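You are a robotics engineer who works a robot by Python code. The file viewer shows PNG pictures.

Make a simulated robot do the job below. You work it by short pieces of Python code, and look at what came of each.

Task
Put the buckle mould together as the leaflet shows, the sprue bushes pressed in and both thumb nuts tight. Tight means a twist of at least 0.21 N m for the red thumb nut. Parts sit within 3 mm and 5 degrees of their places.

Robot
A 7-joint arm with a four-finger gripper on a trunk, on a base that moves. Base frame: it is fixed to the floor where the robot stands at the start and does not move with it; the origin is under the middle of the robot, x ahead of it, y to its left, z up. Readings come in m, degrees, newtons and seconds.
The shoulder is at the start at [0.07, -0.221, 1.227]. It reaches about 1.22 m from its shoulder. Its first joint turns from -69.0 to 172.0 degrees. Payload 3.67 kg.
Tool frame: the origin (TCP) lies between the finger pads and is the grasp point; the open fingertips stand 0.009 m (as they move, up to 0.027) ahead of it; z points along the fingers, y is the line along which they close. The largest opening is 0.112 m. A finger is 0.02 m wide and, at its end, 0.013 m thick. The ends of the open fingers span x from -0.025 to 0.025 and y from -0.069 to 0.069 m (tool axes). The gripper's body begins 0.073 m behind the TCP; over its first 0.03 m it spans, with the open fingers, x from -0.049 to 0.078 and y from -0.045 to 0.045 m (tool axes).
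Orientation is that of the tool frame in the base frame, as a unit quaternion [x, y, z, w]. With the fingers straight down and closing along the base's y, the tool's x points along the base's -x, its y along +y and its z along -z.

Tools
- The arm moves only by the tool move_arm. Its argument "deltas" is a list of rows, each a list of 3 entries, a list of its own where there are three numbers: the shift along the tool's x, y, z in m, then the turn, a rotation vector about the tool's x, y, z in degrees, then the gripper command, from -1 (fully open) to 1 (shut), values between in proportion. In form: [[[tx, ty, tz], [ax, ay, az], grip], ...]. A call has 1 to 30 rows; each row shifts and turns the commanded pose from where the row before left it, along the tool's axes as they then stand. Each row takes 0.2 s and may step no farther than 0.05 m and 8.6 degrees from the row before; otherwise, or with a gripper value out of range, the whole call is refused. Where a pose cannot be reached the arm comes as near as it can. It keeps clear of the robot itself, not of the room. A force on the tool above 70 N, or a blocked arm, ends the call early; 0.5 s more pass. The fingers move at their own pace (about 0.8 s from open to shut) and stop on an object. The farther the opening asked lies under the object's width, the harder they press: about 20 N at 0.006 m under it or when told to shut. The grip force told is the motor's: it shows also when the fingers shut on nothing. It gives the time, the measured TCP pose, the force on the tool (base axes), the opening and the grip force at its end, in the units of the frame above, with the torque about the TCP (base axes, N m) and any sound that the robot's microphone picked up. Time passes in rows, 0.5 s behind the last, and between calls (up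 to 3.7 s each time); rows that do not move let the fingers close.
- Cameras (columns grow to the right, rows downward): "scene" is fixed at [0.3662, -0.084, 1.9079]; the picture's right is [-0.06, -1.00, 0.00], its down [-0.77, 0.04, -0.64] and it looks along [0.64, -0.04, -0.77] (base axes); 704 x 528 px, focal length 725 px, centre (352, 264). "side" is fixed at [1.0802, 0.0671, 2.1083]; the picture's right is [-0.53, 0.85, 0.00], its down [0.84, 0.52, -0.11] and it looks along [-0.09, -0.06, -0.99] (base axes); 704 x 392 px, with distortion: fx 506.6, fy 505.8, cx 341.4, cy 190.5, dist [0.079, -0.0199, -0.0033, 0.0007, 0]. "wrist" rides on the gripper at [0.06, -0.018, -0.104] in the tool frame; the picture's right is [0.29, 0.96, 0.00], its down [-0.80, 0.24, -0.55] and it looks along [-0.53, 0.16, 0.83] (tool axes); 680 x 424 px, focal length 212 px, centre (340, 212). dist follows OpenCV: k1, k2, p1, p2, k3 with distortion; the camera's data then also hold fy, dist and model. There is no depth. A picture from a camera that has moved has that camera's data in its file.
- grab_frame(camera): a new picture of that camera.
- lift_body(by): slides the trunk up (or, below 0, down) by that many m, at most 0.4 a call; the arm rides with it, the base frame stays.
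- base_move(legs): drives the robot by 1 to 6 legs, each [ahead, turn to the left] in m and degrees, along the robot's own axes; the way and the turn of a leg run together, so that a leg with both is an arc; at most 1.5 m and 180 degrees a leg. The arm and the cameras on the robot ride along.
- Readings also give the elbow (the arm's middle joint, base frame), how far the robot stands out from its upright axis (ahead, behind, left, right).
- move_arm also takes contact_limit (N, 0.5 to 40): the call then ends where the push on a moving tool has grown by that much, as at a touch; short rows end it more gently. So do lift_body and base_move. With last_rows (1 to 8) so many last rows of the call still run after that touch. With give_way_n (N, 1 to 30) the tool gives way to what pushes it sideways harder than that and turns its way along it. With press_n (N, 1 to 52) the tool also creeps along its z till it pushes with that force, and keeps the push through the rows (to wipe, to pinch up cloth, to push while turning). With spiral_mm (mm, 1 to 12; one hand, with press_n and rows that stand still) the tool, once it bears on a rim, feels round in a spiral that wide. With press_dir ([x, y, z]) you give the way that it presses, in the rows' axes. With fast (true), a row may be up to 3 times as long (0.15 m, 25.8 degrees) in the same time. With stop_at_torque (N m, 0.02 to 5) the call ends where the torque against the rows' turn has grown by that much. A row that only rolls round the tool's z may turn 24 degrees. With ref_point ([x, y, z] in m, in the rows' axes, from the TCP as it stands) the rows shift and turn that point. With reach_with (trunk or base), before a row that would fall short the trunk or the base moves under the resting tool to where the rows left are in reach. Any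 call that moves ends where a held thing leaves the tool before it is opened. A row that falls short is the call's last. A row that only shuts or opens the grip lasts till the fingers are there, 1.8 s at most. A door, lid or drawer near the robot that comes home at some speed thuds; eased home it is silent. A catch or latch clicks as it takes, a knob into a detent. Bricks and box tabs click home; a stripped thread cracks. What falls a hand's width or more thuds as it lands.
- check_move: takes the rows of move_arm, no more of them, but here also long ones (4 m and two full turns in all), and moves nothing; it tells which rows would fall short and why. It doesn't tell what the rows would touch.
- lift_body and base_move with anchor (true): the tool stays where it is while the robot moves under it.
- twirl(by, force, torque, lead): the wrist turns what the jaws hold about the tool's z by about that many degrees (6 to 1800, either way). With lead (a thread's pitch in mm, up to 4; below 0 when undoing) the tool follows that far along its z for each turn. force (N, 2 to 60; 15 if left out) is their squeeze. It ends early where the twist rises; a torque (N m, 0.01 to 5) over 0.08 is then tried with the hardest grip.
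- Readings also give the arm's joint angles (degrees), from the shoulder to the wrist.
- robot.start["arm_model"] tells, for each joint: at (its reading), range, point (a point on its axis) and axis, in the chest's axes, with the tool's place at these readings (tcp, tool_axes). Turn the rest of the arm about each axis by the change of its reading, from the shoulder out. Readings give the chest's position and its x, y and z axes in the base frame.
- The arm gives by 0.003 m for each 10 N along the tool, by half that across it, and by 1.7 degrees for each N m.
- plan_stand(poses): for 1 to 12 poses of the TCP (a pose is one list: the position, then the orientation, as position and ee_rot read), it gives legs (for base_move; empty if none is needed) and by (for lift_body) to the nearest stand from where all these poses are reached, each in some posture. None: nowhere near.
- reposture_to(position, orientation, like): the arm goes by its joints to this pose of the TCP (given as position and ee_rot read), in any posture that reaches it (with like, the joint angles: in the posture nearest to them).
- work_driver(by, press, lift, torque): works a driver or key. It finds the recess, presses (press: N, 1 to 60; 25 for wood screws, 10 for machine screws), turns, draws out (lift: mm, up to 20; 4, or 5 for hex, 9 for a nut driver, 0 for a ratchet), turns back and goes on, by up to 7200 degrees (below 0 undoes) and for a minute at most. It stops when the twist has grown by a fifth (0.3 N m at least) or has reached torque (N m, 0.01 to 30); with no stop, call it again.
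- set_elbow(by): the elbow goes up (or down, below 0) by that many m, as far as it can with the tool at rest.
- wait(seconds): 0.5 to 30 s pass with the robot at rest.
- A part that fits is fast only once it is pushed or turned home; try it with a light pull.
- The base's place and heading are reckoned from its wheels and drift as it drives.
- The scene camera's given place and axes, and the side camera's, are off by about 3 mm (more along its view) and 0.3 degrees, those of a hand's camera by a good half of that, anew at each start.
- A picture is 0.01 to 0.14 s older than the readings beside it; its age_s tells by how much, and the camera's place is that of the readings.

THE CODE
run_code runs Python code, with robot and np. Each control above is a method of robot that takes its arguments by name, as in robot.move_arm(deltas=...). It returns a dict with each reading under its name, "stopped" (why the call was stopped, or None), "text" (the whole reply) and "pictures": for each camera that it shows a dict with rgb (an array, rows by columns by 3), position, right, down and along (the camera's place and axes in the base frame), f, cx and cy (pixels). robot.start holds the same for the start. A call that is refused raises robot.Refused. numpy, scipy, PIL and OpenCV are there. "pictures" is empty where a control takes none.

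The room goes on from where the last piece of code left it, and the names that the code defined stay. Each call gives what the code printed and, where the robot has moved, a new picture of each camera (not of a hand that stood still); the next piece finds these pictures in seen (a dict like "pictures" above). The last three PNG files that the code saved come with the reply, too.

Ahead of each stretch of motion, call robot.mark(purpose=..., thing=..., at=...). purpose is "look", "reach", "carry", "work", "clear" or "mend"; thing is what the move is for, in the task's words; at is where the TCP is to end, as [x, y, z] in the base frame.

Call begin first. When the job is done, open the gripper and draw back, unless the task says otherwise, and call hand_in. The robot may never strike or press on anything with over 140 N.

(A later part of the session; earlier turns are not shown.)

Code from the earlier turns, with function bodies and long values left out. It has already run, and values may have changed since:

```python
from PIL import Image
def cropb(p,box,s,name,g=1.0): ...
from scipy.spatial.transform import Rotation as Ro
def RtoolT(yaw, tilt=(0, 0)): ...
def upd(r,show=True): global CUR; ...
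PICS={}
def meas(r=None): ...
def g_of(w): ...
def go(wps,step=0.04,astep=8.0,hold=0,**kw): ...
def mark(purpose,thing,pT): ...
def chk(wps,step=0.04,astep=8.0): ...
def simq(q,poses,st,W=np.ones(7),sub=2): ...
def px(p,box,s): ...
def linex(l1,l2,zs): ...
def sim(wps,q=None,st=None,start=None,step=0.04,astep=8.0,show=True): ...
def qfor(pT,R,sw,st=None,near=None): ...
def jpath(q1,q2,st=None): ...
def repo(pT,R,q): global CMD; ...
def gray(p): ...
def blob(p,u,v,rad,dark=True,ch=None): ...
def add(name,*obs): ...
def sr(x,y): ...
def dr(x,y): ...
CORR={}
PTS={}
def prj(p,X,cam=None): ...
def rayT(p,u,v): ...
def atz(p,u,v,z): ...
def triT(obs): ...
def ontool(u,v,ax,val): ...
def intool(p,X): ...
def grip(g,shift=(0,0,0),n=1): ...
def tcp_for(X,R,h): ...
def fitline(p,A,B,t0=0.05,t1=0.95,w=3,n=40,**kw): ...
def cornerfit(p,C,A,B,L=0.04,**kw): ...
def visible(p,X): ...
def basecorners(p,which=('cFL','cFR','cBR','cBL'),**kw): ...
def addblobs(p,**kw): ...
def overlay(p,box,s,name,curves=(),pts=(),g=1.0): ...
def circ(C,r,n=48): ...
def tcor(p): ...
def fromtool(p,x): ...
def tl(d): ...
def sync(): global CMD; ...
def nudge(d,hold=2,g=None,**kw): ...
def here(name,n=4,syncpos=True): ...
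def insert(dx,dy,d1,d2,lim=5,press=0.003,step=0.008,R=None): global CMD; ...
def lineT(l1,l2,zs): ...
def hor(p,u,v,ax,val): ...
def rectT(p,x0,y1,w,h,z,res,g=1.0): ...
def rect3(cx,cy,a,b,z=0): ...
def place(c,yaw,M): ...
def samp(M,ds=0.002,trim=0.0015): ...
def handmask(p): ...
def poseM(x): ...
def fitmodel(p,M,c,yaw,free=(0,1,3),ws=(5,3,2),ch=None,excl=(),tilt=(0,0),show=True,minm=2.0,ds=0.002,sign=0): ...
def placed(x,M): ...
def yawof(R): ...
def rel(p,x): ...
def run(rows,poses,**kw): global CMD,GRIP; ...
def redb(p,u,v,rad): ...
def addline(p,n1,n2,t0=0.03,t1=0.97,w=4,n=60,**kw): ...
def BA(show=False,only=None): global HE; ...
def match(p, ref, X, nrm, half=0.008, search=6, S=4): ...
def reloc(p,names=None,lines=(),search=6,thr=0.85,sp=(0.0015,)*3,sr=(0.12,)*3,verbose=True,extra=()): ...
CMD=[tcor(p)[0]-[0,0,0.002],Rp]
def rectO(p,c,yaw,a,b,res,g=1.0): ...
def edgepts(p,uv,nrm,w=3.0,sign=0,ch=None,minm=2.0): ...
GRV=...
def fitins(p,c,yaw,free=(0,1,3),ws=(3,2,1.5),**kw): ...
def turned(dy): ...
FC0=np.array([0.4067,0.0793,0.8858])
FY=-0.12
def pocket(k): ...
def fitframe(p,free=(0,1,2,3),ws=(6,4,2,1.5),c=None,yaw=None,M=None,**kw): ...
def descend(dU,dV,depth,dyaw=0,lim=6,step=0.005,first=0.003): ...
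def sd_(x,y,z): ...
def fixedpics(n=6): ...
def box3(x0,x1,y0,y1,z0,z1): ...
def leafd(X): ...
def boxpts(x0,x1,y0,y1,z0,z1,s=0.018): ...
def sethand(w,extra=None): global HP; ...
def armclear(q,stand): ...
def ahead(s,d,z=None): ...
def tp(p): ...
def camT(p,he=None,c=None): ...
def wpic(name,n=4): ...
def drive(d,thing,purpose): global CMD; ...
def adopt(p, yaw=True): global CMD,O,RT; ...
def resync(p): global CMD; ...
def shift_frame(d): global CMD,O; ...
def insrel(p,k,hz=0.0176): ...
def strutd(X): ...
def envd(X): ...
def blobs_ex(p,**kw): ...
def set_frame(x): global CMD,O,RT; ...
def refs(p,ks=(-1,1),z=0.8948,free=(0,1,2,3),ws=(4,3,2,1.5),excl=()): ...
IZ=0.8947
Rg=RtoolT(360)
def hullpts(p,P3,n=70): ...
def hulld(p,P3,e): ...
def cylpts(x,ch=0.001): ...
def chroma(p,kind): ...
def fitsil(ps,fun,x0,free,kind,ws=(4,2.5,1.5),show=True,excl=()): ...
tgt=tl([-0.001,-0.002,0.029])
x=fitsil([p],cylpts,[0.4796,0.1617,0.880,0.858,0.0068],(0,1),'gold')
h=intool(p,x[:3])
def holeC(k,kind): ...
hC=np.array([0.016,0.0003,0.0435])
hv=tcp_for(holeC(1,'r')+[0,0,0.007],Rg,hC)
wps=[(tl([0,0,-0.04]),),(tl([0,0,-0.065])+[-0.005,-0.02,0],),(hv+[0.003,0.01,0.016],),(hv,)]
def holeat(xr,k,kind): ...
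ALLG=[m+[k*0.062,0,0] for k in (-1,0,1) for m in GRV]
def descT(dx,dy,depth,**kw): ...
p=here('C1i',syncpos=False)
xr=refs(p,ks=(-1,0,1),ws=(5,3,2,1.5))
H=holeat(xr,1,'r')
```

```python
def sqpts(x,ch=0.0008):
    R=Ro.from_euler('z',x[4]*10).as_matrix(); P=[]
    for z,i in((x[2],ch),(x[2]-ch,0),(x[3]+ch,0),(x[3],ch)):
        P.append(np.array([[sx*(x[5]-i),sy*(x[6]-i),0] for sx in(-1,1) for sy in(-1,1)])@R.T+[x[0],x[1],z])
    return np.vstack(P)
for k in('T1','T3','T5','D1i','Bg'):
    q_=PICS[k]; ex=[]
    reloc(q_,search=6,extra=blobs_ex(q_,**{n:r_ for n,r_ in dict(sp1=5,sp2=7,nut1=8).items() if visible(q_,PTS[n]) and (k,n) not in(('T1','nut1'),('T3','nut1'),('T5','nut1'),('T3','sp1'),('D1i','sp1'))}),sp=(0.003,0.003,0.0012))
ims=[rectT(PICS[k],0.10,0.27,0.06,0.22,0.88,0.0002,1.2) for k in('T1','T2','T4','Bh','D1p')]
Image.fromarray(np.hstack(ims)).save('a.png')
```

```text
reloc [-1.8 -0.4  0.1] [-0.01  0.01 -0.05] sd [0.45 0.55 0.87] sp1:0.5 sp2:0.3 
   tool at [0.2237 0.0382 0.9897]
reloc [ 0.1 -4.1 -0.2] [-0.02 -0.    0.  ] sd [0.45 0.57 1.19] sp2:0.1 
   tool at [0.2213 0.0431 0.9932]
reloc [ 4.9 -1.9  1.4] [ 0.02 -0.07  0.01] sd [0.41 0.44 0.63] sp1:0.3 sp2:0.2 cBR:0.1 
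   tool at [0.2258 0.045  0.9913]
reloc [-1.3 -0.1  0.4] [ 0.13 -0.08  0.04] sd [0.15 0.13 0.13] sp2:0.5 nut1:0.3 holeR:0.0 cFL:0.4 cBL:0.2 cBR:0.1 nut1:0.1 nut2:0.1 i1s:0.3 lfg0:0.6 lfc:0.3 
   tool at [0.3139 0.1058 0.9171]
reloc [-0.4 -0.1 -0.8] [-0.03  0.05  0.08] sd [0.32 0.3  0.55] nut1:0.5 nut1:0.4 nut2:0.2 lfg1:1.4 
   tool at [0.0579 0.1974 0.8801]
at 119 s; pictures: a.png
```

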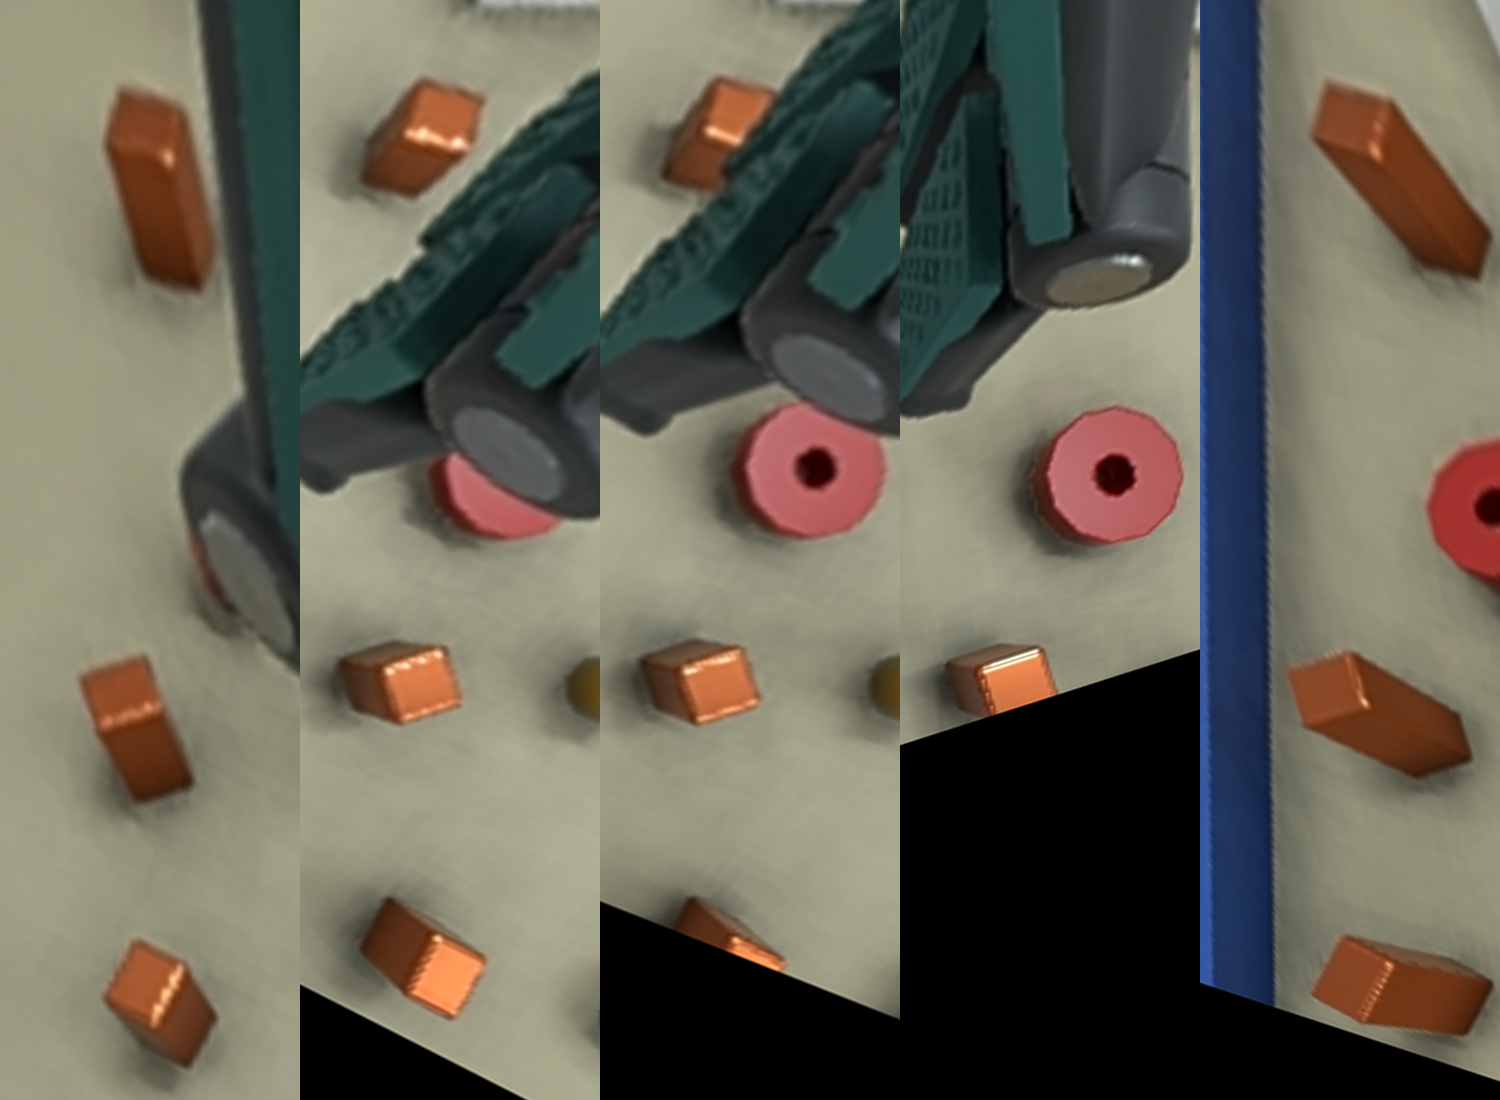

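```python
SQ={}
for n,c,yw,ks in (('sq1',(0.130,0.2455),-22,('T1','T2','D1p','D1i','F1','D1h','T3')),('sq2',(0.125,0.1325),18,('T1','T2','T4','D1p','D1i','F1','T3','T5')),('sq3',(0.129,0.0745),-30,('T1','T2','D1p','F1','T3','T5'))):
    ps=[PICS[k] for k in ks]
    x=fitsil(ps,sqpts,[*c,0.880,0.852,np.radians(yw)/10,0.007,0.007],range(7),'cu',ws=(5,3,2)); print(n,x[:4].round(4),'yaw',np.degrees(x[4]*10).round(1),(x[5:]*2e3).round(2)); SQ[n]=x
    for p_ in ps[:5]:
        y=fitsil([p_],sqpts,x,(0,1,4,5,6),'cu',ws=(2,2),show=False); print('    ',np.degrees(y[4]*10).round(1),(y[5:]*2e3).round(1),end='')
    print()
```

```text
sil [ 0.1291  0.2475  0.8795  0.8529 -0.0268  0.0065  0.0055] n 490 inl 369 sd [0.08 0.08 0.11 0.12 1.13 0.08 0.05]
sq1 [0.1291 0.2475 0.8795 0.8529] yaw -15.4 [13.03 11.06]
     -15.8 [13.4 10. ]     -14.8 [13.1 11.3]     -14.0 [13.1 10.9]     -14.9 [13.2 11.1]     -12.3 [11.1  9.6]
sil [0.1239 0.1329 0.8795 0.8518 0.0332 0.0069 0.0054] n 560 inl 381 sd [0.08 0.04 0.11 0.12 1.13 0.05 0.05]
sq2 [0.1239 0.1329 0.8795 0.8518] yaw 19.0 [13.89 10.72]
     17.6 [12.9 10.3]     16.5 [13.7 11.9]     18.5 [14.2 10.8]     18.0 [13.3 11.2]     16.9 [14.  10.9]
sil [ 0.1287  0.0741  0.8793  0.8532 -0.0511  0.0057  0.0064] n 420 inl 278 sd [0.08 0.05 0.15 0.25 1.02 0.09 0.05]
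sq3 [0.1287 0.0741 0.8793 0.8532] yaw -29.3 [11.41 12.81]
     -27.8 [11.6 13.5]     -29.1 [12.6 13. ]     -27.7 [12.2 13.8]     -29.8 [10.8 12.9]     -27.4 [11.7 13.8]
at 119 s; pictures: none, as the robot has not moved
```

```python
mark('clear','round core',tl([0,0,-0.06])); r=grip(g_of(0.026),(0,0,-0.001),n=0)
r=go([(tl([0,0,-0.055]),)],step=0.03); p=here('C1d',syncpos=False)
xr=refs(p,ks=(-1,0,1),ws=(5,3,2,1.5)); H=holeat(xr,1,'r'); overlay(p,(300,90,400,200),7,'a.png',[circ(H,0.0078),circ(H+[0,0,0.010],0.0065)],g=1.5)
c2=np.array([0.1744,0.1298,0.8795]); Rg=RtoolT(225); hv=tcp_for(c2,Rg,[0.0155,0,0.015])+[0,0,0.09]; qh=qfor(hv,Rg,12); jpath(np.array(CUR['joint angles']),qh)
mark('reach','round core',hv); r=repo(hv,Rg,qh); p=here('C2h',syncpos=False)
reloc(p,search=6,extra=blobs_ex(p,sp2=7),sp=(0.002,0.002,0.0012))
x=fitsil([p],cylpts,[*c2,0.856,0.0068],(0,1),'gold'); print(intool(p,x[:3])); overlay(p,(200,30,500,260),3,'b.png',[circ(x[:3],0.007)])
```

```text
t 119.8 stop None pos [ 0.9167 -0.1438  0.9207] F [-0.2, 0.2, 0.0] T [0.04, 0.01, 0.01] w 0.0254 0.1 q [139.7, 12.4, -6.1, 122.1, -18.4, -17.3, -42.4] sw 5
   T [0.4411 0.0799 0.9207] err mm [-0.3 -1.4 -2. ] deg [-0.22  0.06 -0.02] FT [ 0.1 -0.3  0. ] TT [-0.04  0.01  0.01] chestz 1.2266 []
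t 120.9 stop None pos [ 0.9175 -0.1442  0.976 ] F [-0.5, 0.4, -0.2] T [-0.03, 0.01, 0.01] w 0.0254 0.1 q [146.1, 12.7, -6.1, 123.0, -18.1, -22.8, -42.8] sw 7
   T [0.4407 0.0807 0.976 ] err mm [-0.7 -0.6 -1.7] deg [-0.22  0.06 -0.02] FT [ 0.2 -0.6 -0.2] TT [ 0.02 -0.02  0.01] chestz 1.2266 []
   pic pose [0.4408 0.0807 0.9764] minus cmd [-0.6 -0.6 -1.3]
fit [0.4071 0.081  0.8946] yaw -0.30 tilt [0. 0.] inl 296/296 rms 0.13 sd [0.06 0.04 0.14 0.64]
jpath (np.float64(0.12941934532637292), 'rack') (np.float64(0.09747042612433628), 'rack')
[[0.44  0.081 0.976]
 [0.393 0.104 0.977]
 [0.342 0.122 0.978]
 [0.29  0.134 0.98 ]
 [0.237 0.14  0.982]
 [0.185 0.141 0.985]]
t 125.2 stop None pos [ 1.1657 -0.0596  0.9851] F [-0.6, -0.2, 0.0] T [0.0, -0.01, 0.02] w 0.0254 0.1 q [131.6, 4.5, 8.7, 91.9, -14.5, -41.2, 101.2] sw 9
   T [0.1857 0.1419 0.9851] err [0.3 1.1 0.6] [0.   0.   0.01] elbow [ 0.465 -0.059  1.547] [0.4244, 0.3318, 1.2263]
   pic pose [0.1857 0.1394 0.9847] minus cmd [ 0.3 -1.3  0.2]
reloc [-1.7 -0.7  0.7] [ 0.01 -0.03  0.02] sd [0.39 0.38 0.66] sp2:0.0 lfg1:0.7 lfg2:1.3 
   tool at [0.184  0.1388 0.9853]
sil [0.1739 0.131  0.8795 0.856  0.0068] n 70 inl 62 sd [0.11 0.13]
[0.0125 0.0017 0.1058]
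at 125 s; pictures: scene, wrist, side, a.png, b.png
```

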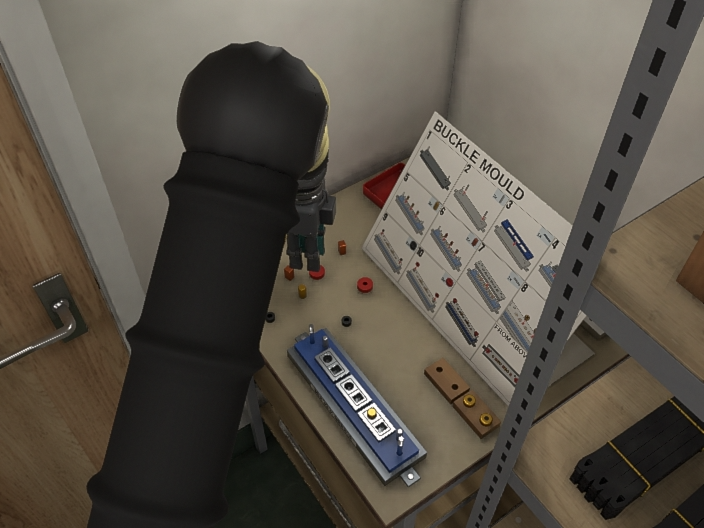

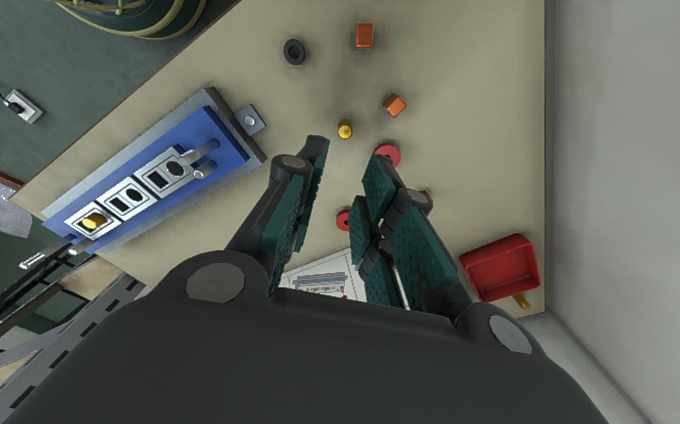

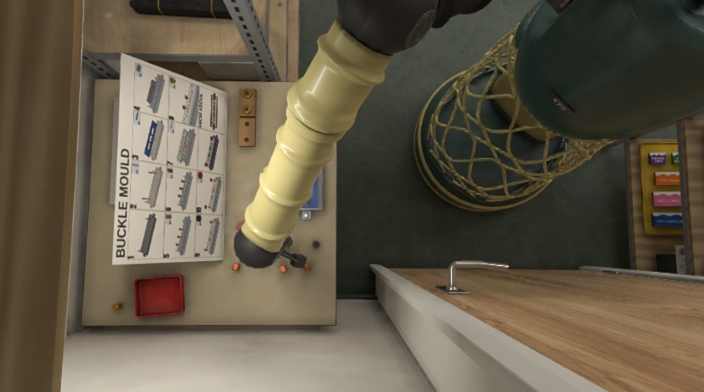

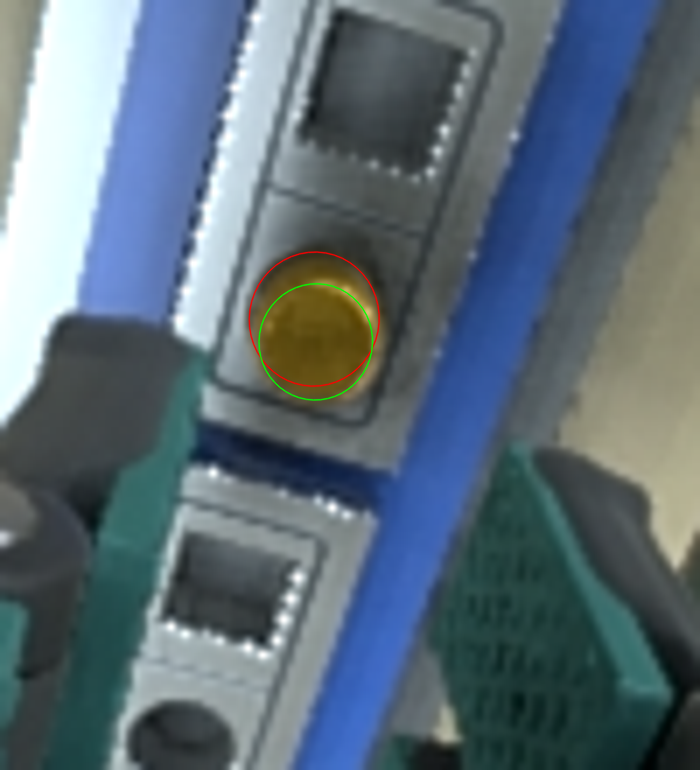

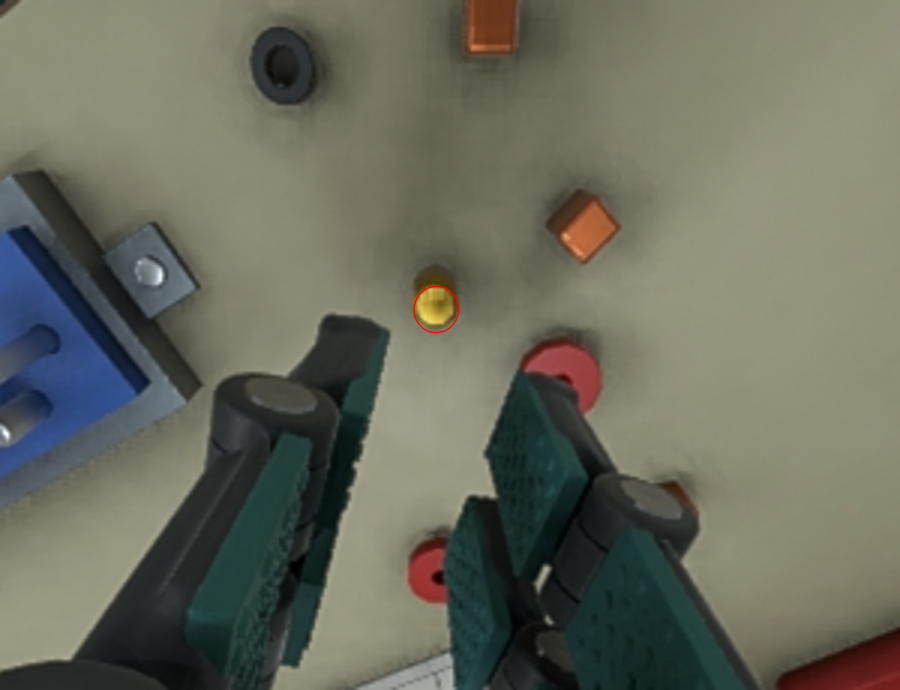

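```python
import inspect
import dis
from PIL import Image
p=PICS['C2h']; Image.fromarray(np.uint8(np.clip(p['rgb'],0,255))).resize((1360,848),Image.LANCZOS).save('a.png')
p=PICS['C1g']; Image.fromarray(np.uint8(np.clip(p['rgb'],0,255))).resize((1360,848),Image.LANCZOS).save('b.png')
p=PICS['C1p']; Image.fromarray(np.uint8(np.clip(p['rgb'],0,255))).resize((1360,848),Image.LANCZOS).save('c.png')
print(c2)
```

```text
[0.1744 0.1298 0.8795]
at 125 s; pictures: a.png, b.png, c.png
```

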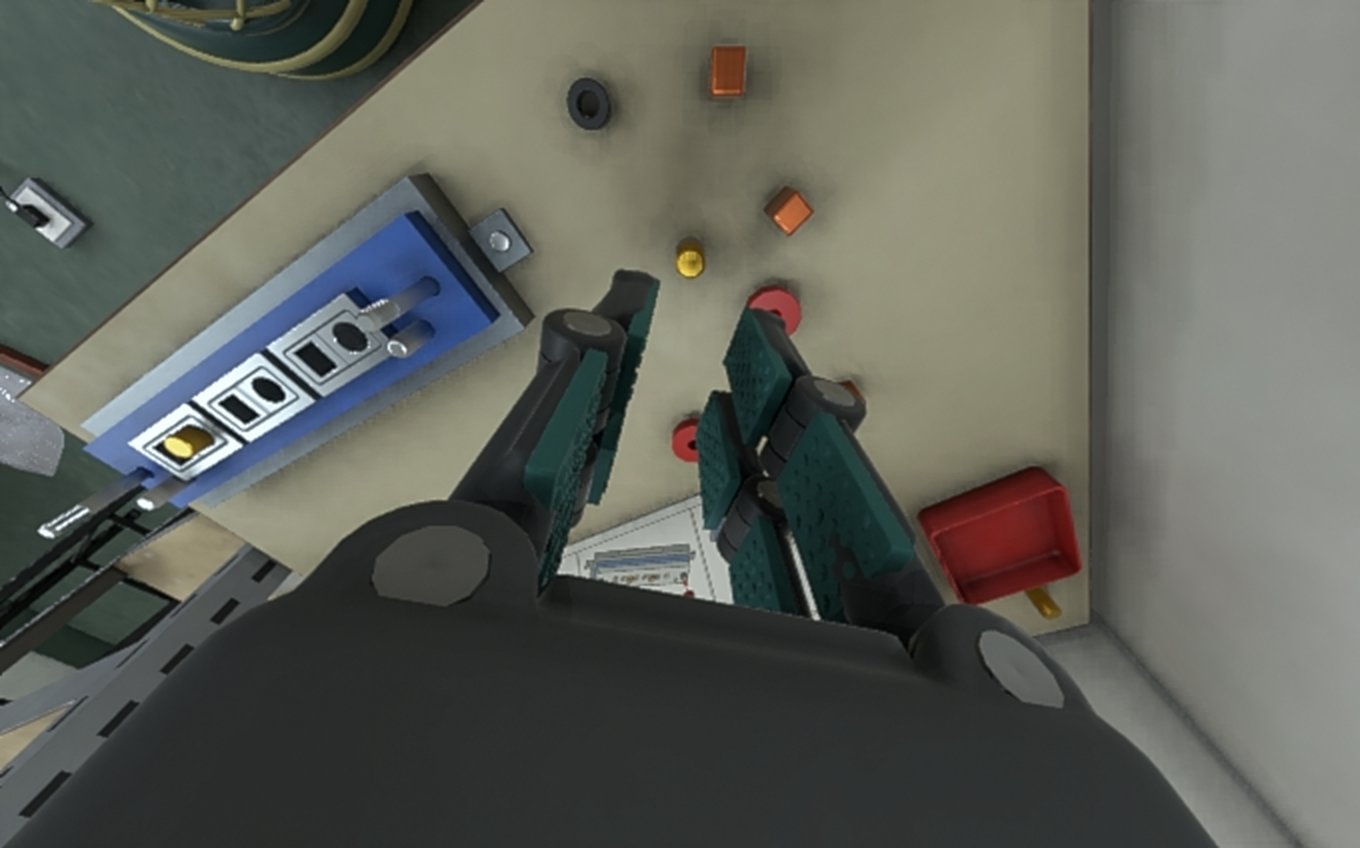

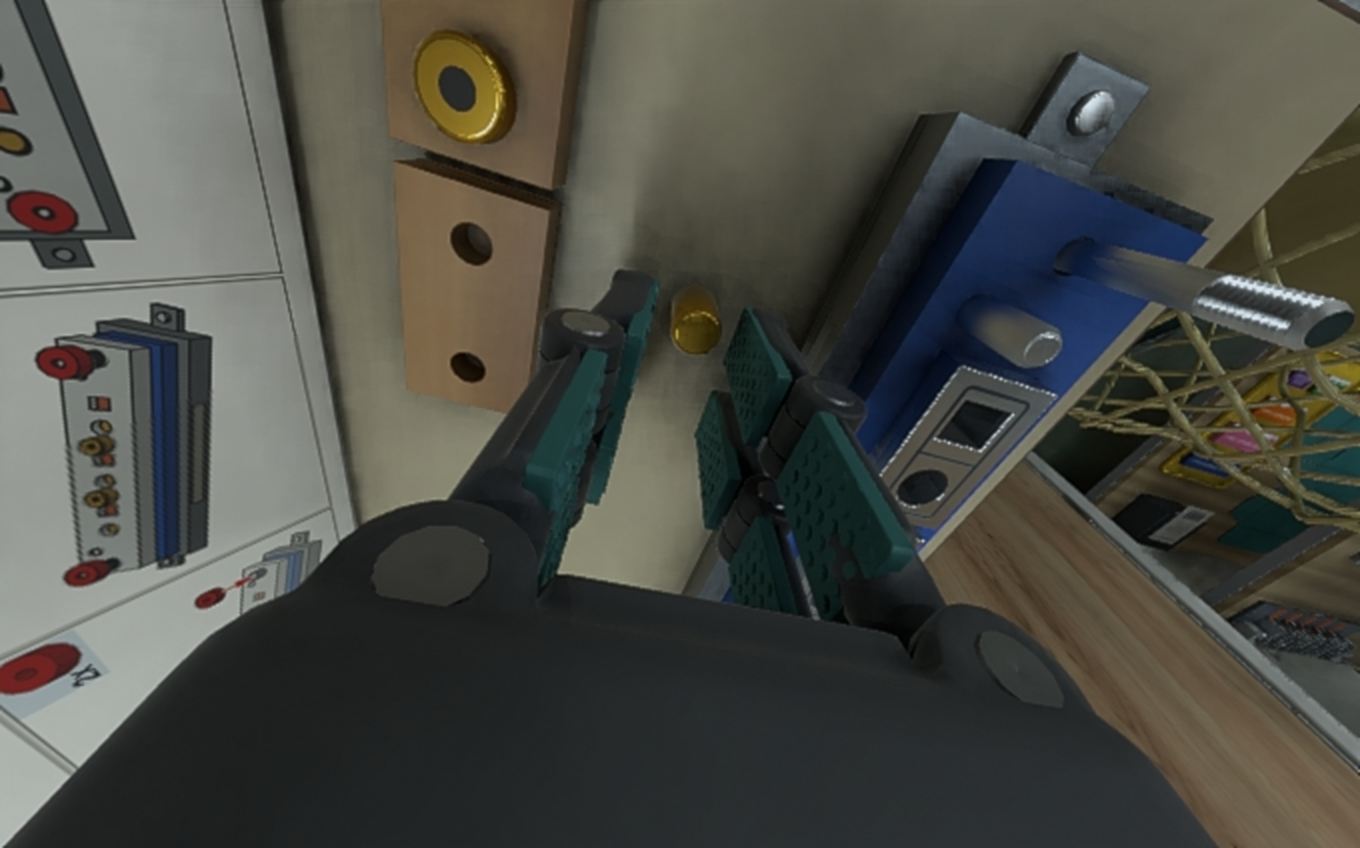

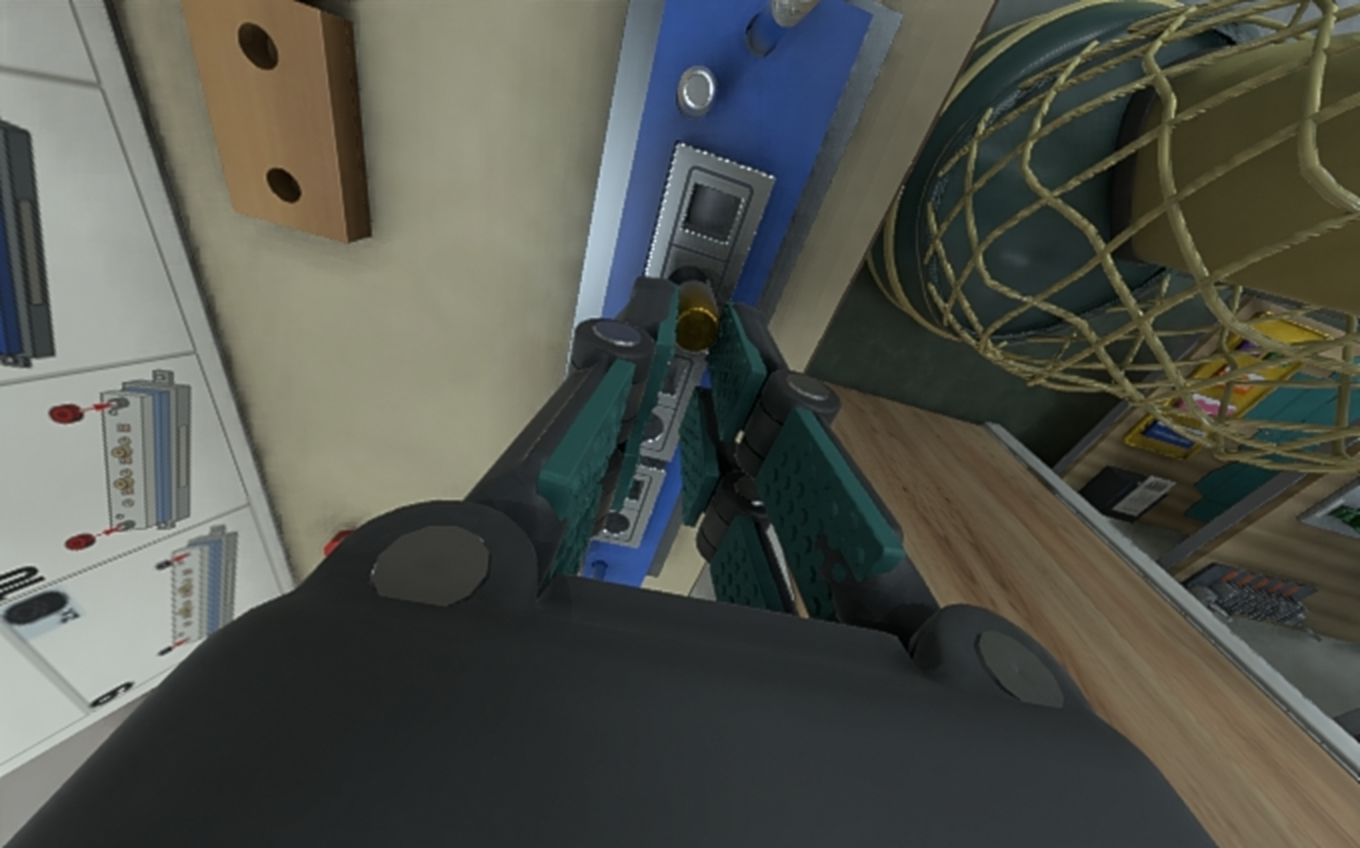

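```python
tgt=tl([-0.0022,0.0012,0.0898]); mark('reach','round brass core 2',tgt)
r=go([(tl([-0.0022,0.0012,0.03]),),(tgt,)],step=0.03)
p=here('C2g',syncpos=False)
X0=fromtool(p,[0.0155,0,0.016])
x=fitsil([p],cylpts,[X0[0],X0[1],X0[2],X0[2]-0.028,0.0074],(0,1),'gold')
print(intool(p,x[:3]).round(4))
overlay(p,(290,110,410,210),8,'a.png',[circ([x[0],x[1],x[2]],x[4]),circ([x[0],x[1],x[3]],x[4])],g=1.5)
```

```text
t 126.4 stop None pos [ 1.1679 -0.0598  0.8961] F [0.2, 0.0, 0.1] T [0.01, -0.01, -0.01] w 0.0254 0.0 q [124.0, 3.8, 7.8, 90.0, -15.0, -35.4, 101.2] sw 9
   T [0.184  0.1432 0.8961] err mm [-2.1  0.1  1.4] deg [0.   0.   0.01] FT [-0.2  0.1  0.1] TT [-0.    0.01 -0.01] chestz 1.2281 []
   pic pose [0.1859 0.1439 0.8955] minus cmd [-0.2  0.7  0.8]
sil [0.1766 0.1349 0.8795 0.8515 0.0074] n 44 inl 34 sd [0.1  0.11]
[0.0129 0.0003 0.016 ]
at 126 s; pictures: scene, wrist, side, a.png
```

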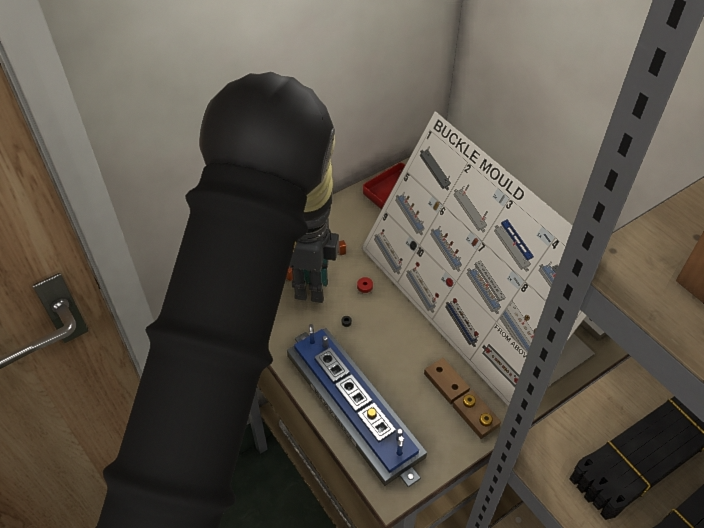

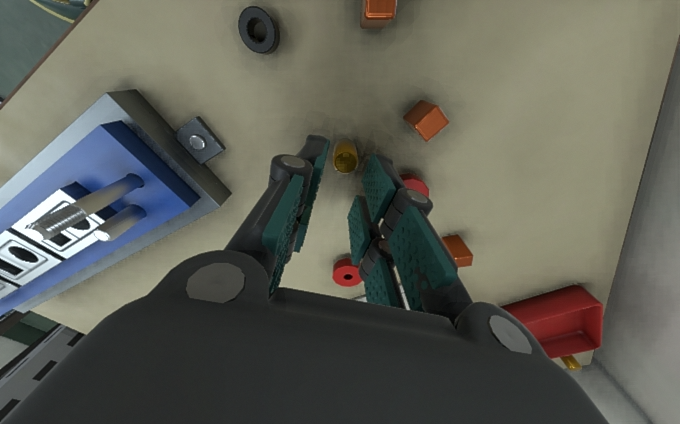

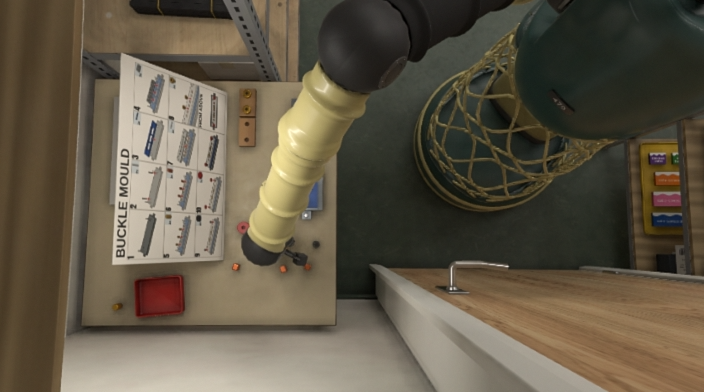

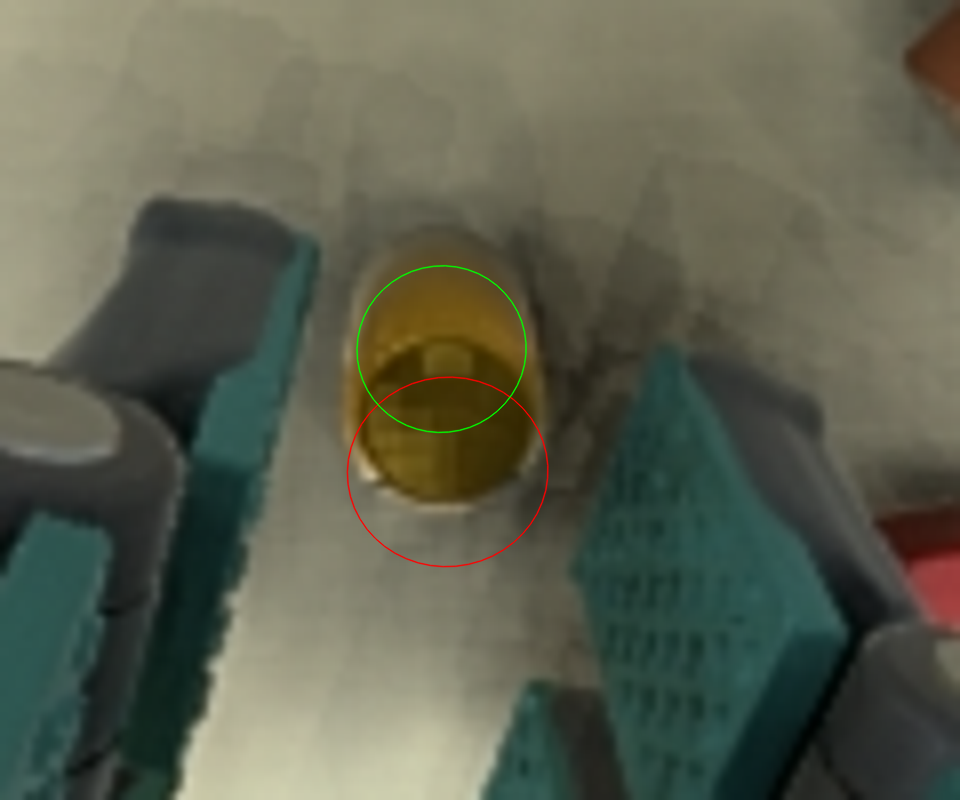

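```python
print(ontool(345.3,162.0,2,0.016).round(4))
X0=fromtool(p,ontool(345.3,162.0,2,0.016))
x=fitsil([p],cylpts,[X0[0],X0[1],X0[2],X0[2]-0.028,0.0074],(0,1),'gold',ws=(2,1.5))
print(intool(p,x[:3]).round(4))
overlay(p,(290,110,410,210),8,'a.png',[circ([x[0],x[1],x[2]],x[4]),circ([x[0],x[1],x[3]],x[4])],g=1.5)
q=PICS['C1g']; cropb(q,(290,110,410,210),8,'b.png',1.5)
```

```text
[ 0.0169 -0.001   0.016 ]
sil [0.174  0.1318 0.8795 0.8515 0.0074] n 61 inl 43 sd [0.09 0.14]
[ 0.0169 -0.0001  0.016 ]
at 126 s; pictures: a.png, b.png
```

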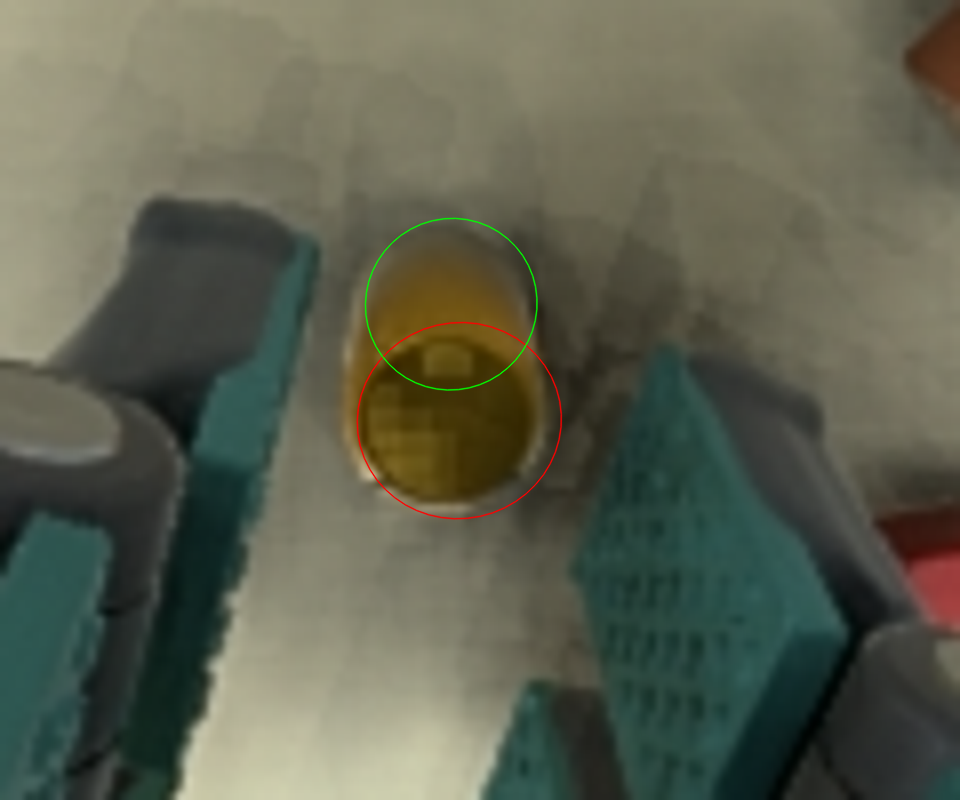

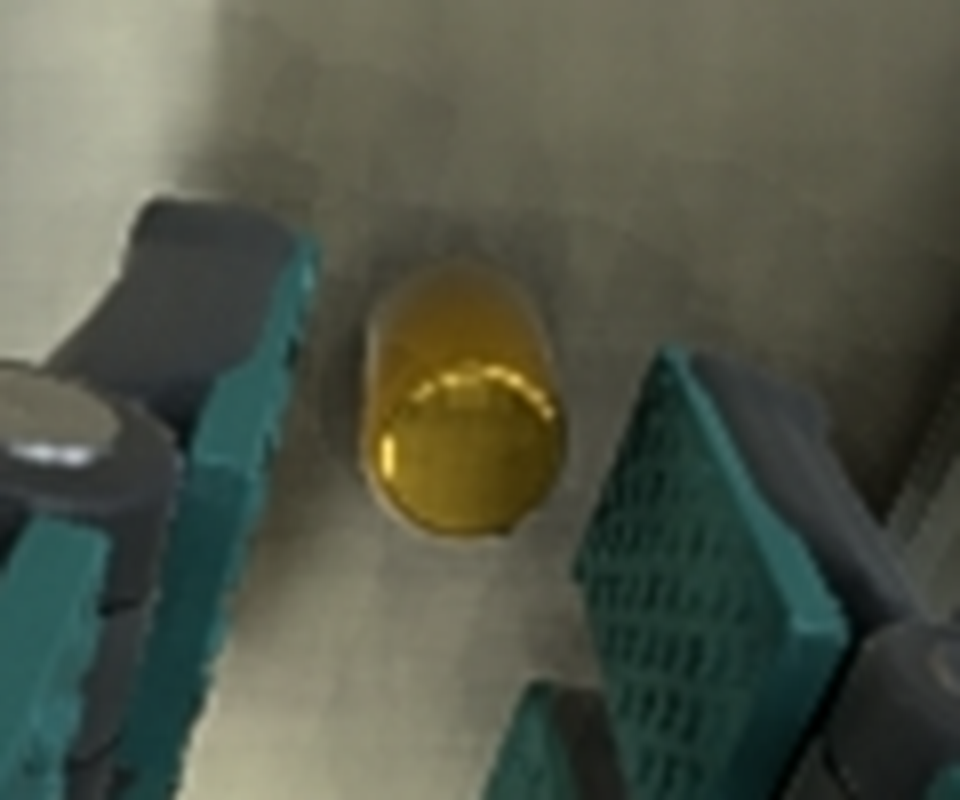

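```python
print(PICS['C1p']['rd']['gripper_width'],PICS['C1p']['rd']['finger_force'])
mark('reach','round brass core 2',tl([0.001,-0.0008,0]))
r=grip(1.0,(0.001,-0.0008,0),n=1)
p=here('C2c',syncpos=False); cropb(p,(290,110,410,210),8,'a.png',1.5); cropb(PICS['C1c'],(290,110,410,210),8,'b.png',1.5)
Rg=CMD[1].copy()
H=holeC(0,'r'); tp2=H+[0,0,0.008+0.0435]-Rg@np.array([0.016,0.0004,0]); print(H,tp2)
wps=[(CMD[0]+[0,0,0.045],),(CMD[0]+[0.035,-0.005,0.09],),(np.array([0.32,0.115,0.99]),),(tp2+[-0.02,0.005,0.03],),(tp2,)]
sim(wps)
```

```text
0.0152 19.4
t 126.8 stop None pos [ 1.1663 -0.0596  0.8958] F [0.4, -0.5, 0.1] T [-0.01, 0.0, -0.02] w 0.0146 20.2 q [124.2, 3.7, 7.8, 90.4, -15.0, -35.1, 101.3] sw 9
   T [0.1852 0.1422 0.8958] err mm [-0.7  0.3  1.1] deg [0.   0.   0.01] FT [-0.1  0.6  0.1] TT [ 0.01 -0.01 -0.02] chestz 1.2281 []
   pic pose [0.186  0.1398 0.8957] minus cmd [ 0.1 -2.1  1. ]
[0.3942 0.0793 0.8947] [0.4058 0.0904 0.9462]
sim n=9 arm 138 rack hand 94 leaf lim 25 sw 8 [141.  12.  -3. 119. -21. -22.  97.]
at 127 s; pictures: scene, wrist, side, a.png, b.png
```

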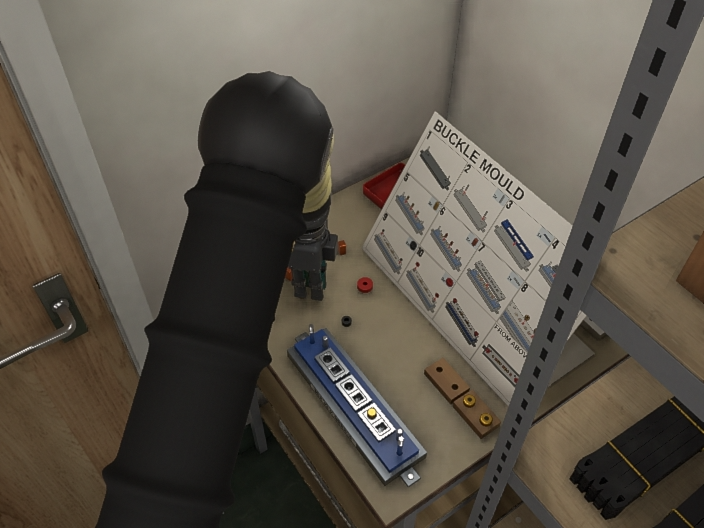

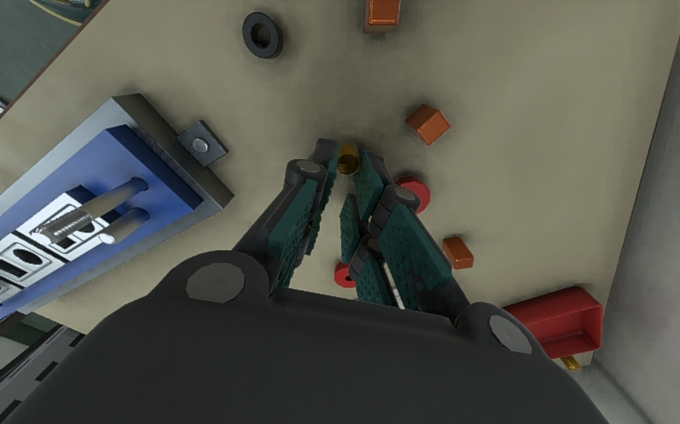

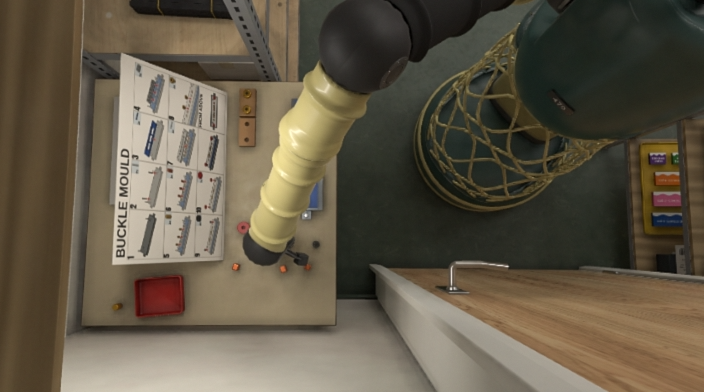

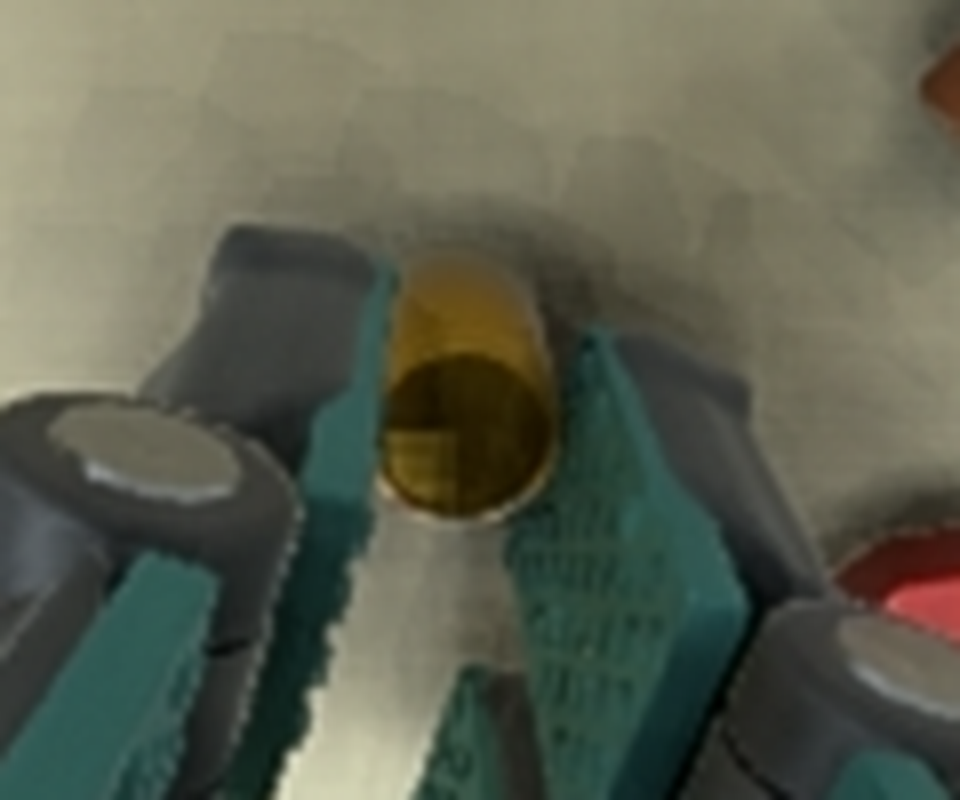

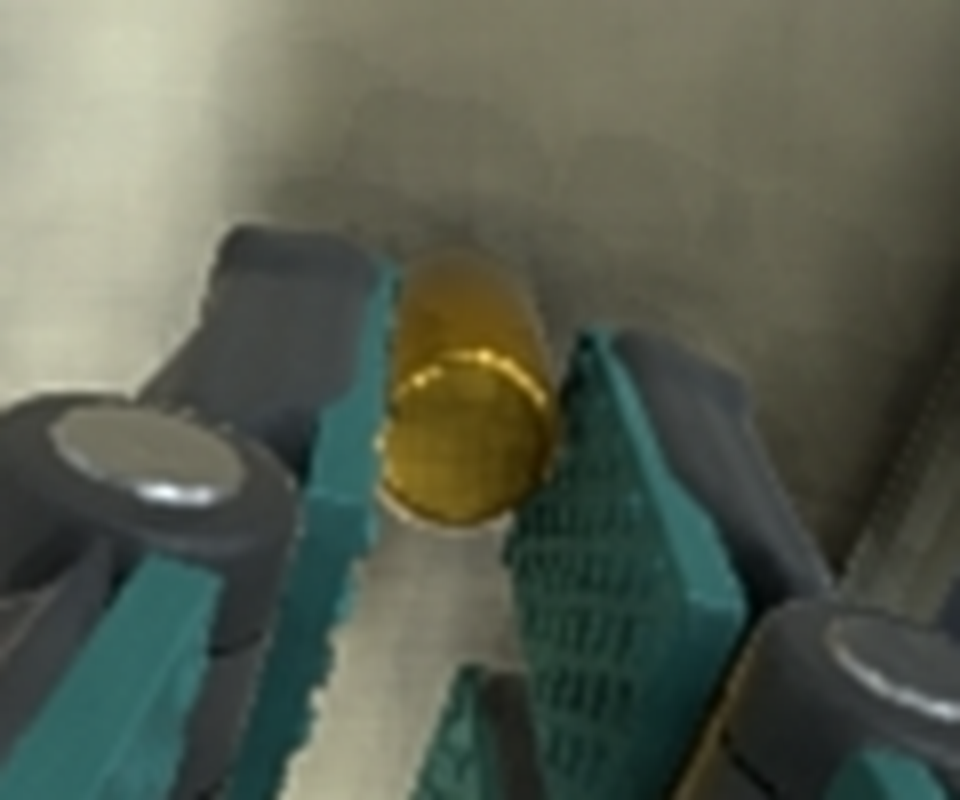

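```python
mark('carry','round brass core 2',tp2)
r=go(wps)
p=here('C2p',syncpos=False)
xr=refs(p,ks=(-1,0,1),ws=(5,3,2,1.5))
h=holeat(xr,0,'r'); print(intool(p,h).round(4))
overlay(p,(200,60,500,300),4,'a.png',[placed(xr,[m+[k*0.062,0,0]])[0] if False else m for k in (-1,0,1) for m in placed(xr,[mm+[k*0.062,0,0] for mm in GRV])]+[circ(h,0.0077)],g=1.3)
```

```text
t 129.2 stop None pos [ 0.9511 -0.1337  0.9457] F [-0.1, -0.2, -0.2] T [0.03, 0.01, -0.02] w 0.0146 19.3 q [141.0, 12.7, -2.7, 119.0, -21.8, -22.4, 97.8] sw 8
   T [0.4067 0.0897 0.9457] err mm [ 0.9 -0.6 -0.5] deg [0.   0.   0.01] FT [ 0.2  0.1 -0.2] TT [-0.03  0.01 -0.02] chestz 1.2277 []
   pic pose [0.4052 0.0871 0.945 ] minus cmd [-0.6 -3.2 -1.2]
fit [0.4073 0.0792 0.8937] yaw -0.30 tilt [0. 0.] inl 241/248 rms 0.17 sd [0.05 0.05 0.14 0.44]
[0.0128 0.0019 0.0513]
at 129 s; pictures: scene, wrist, side, a.png
```

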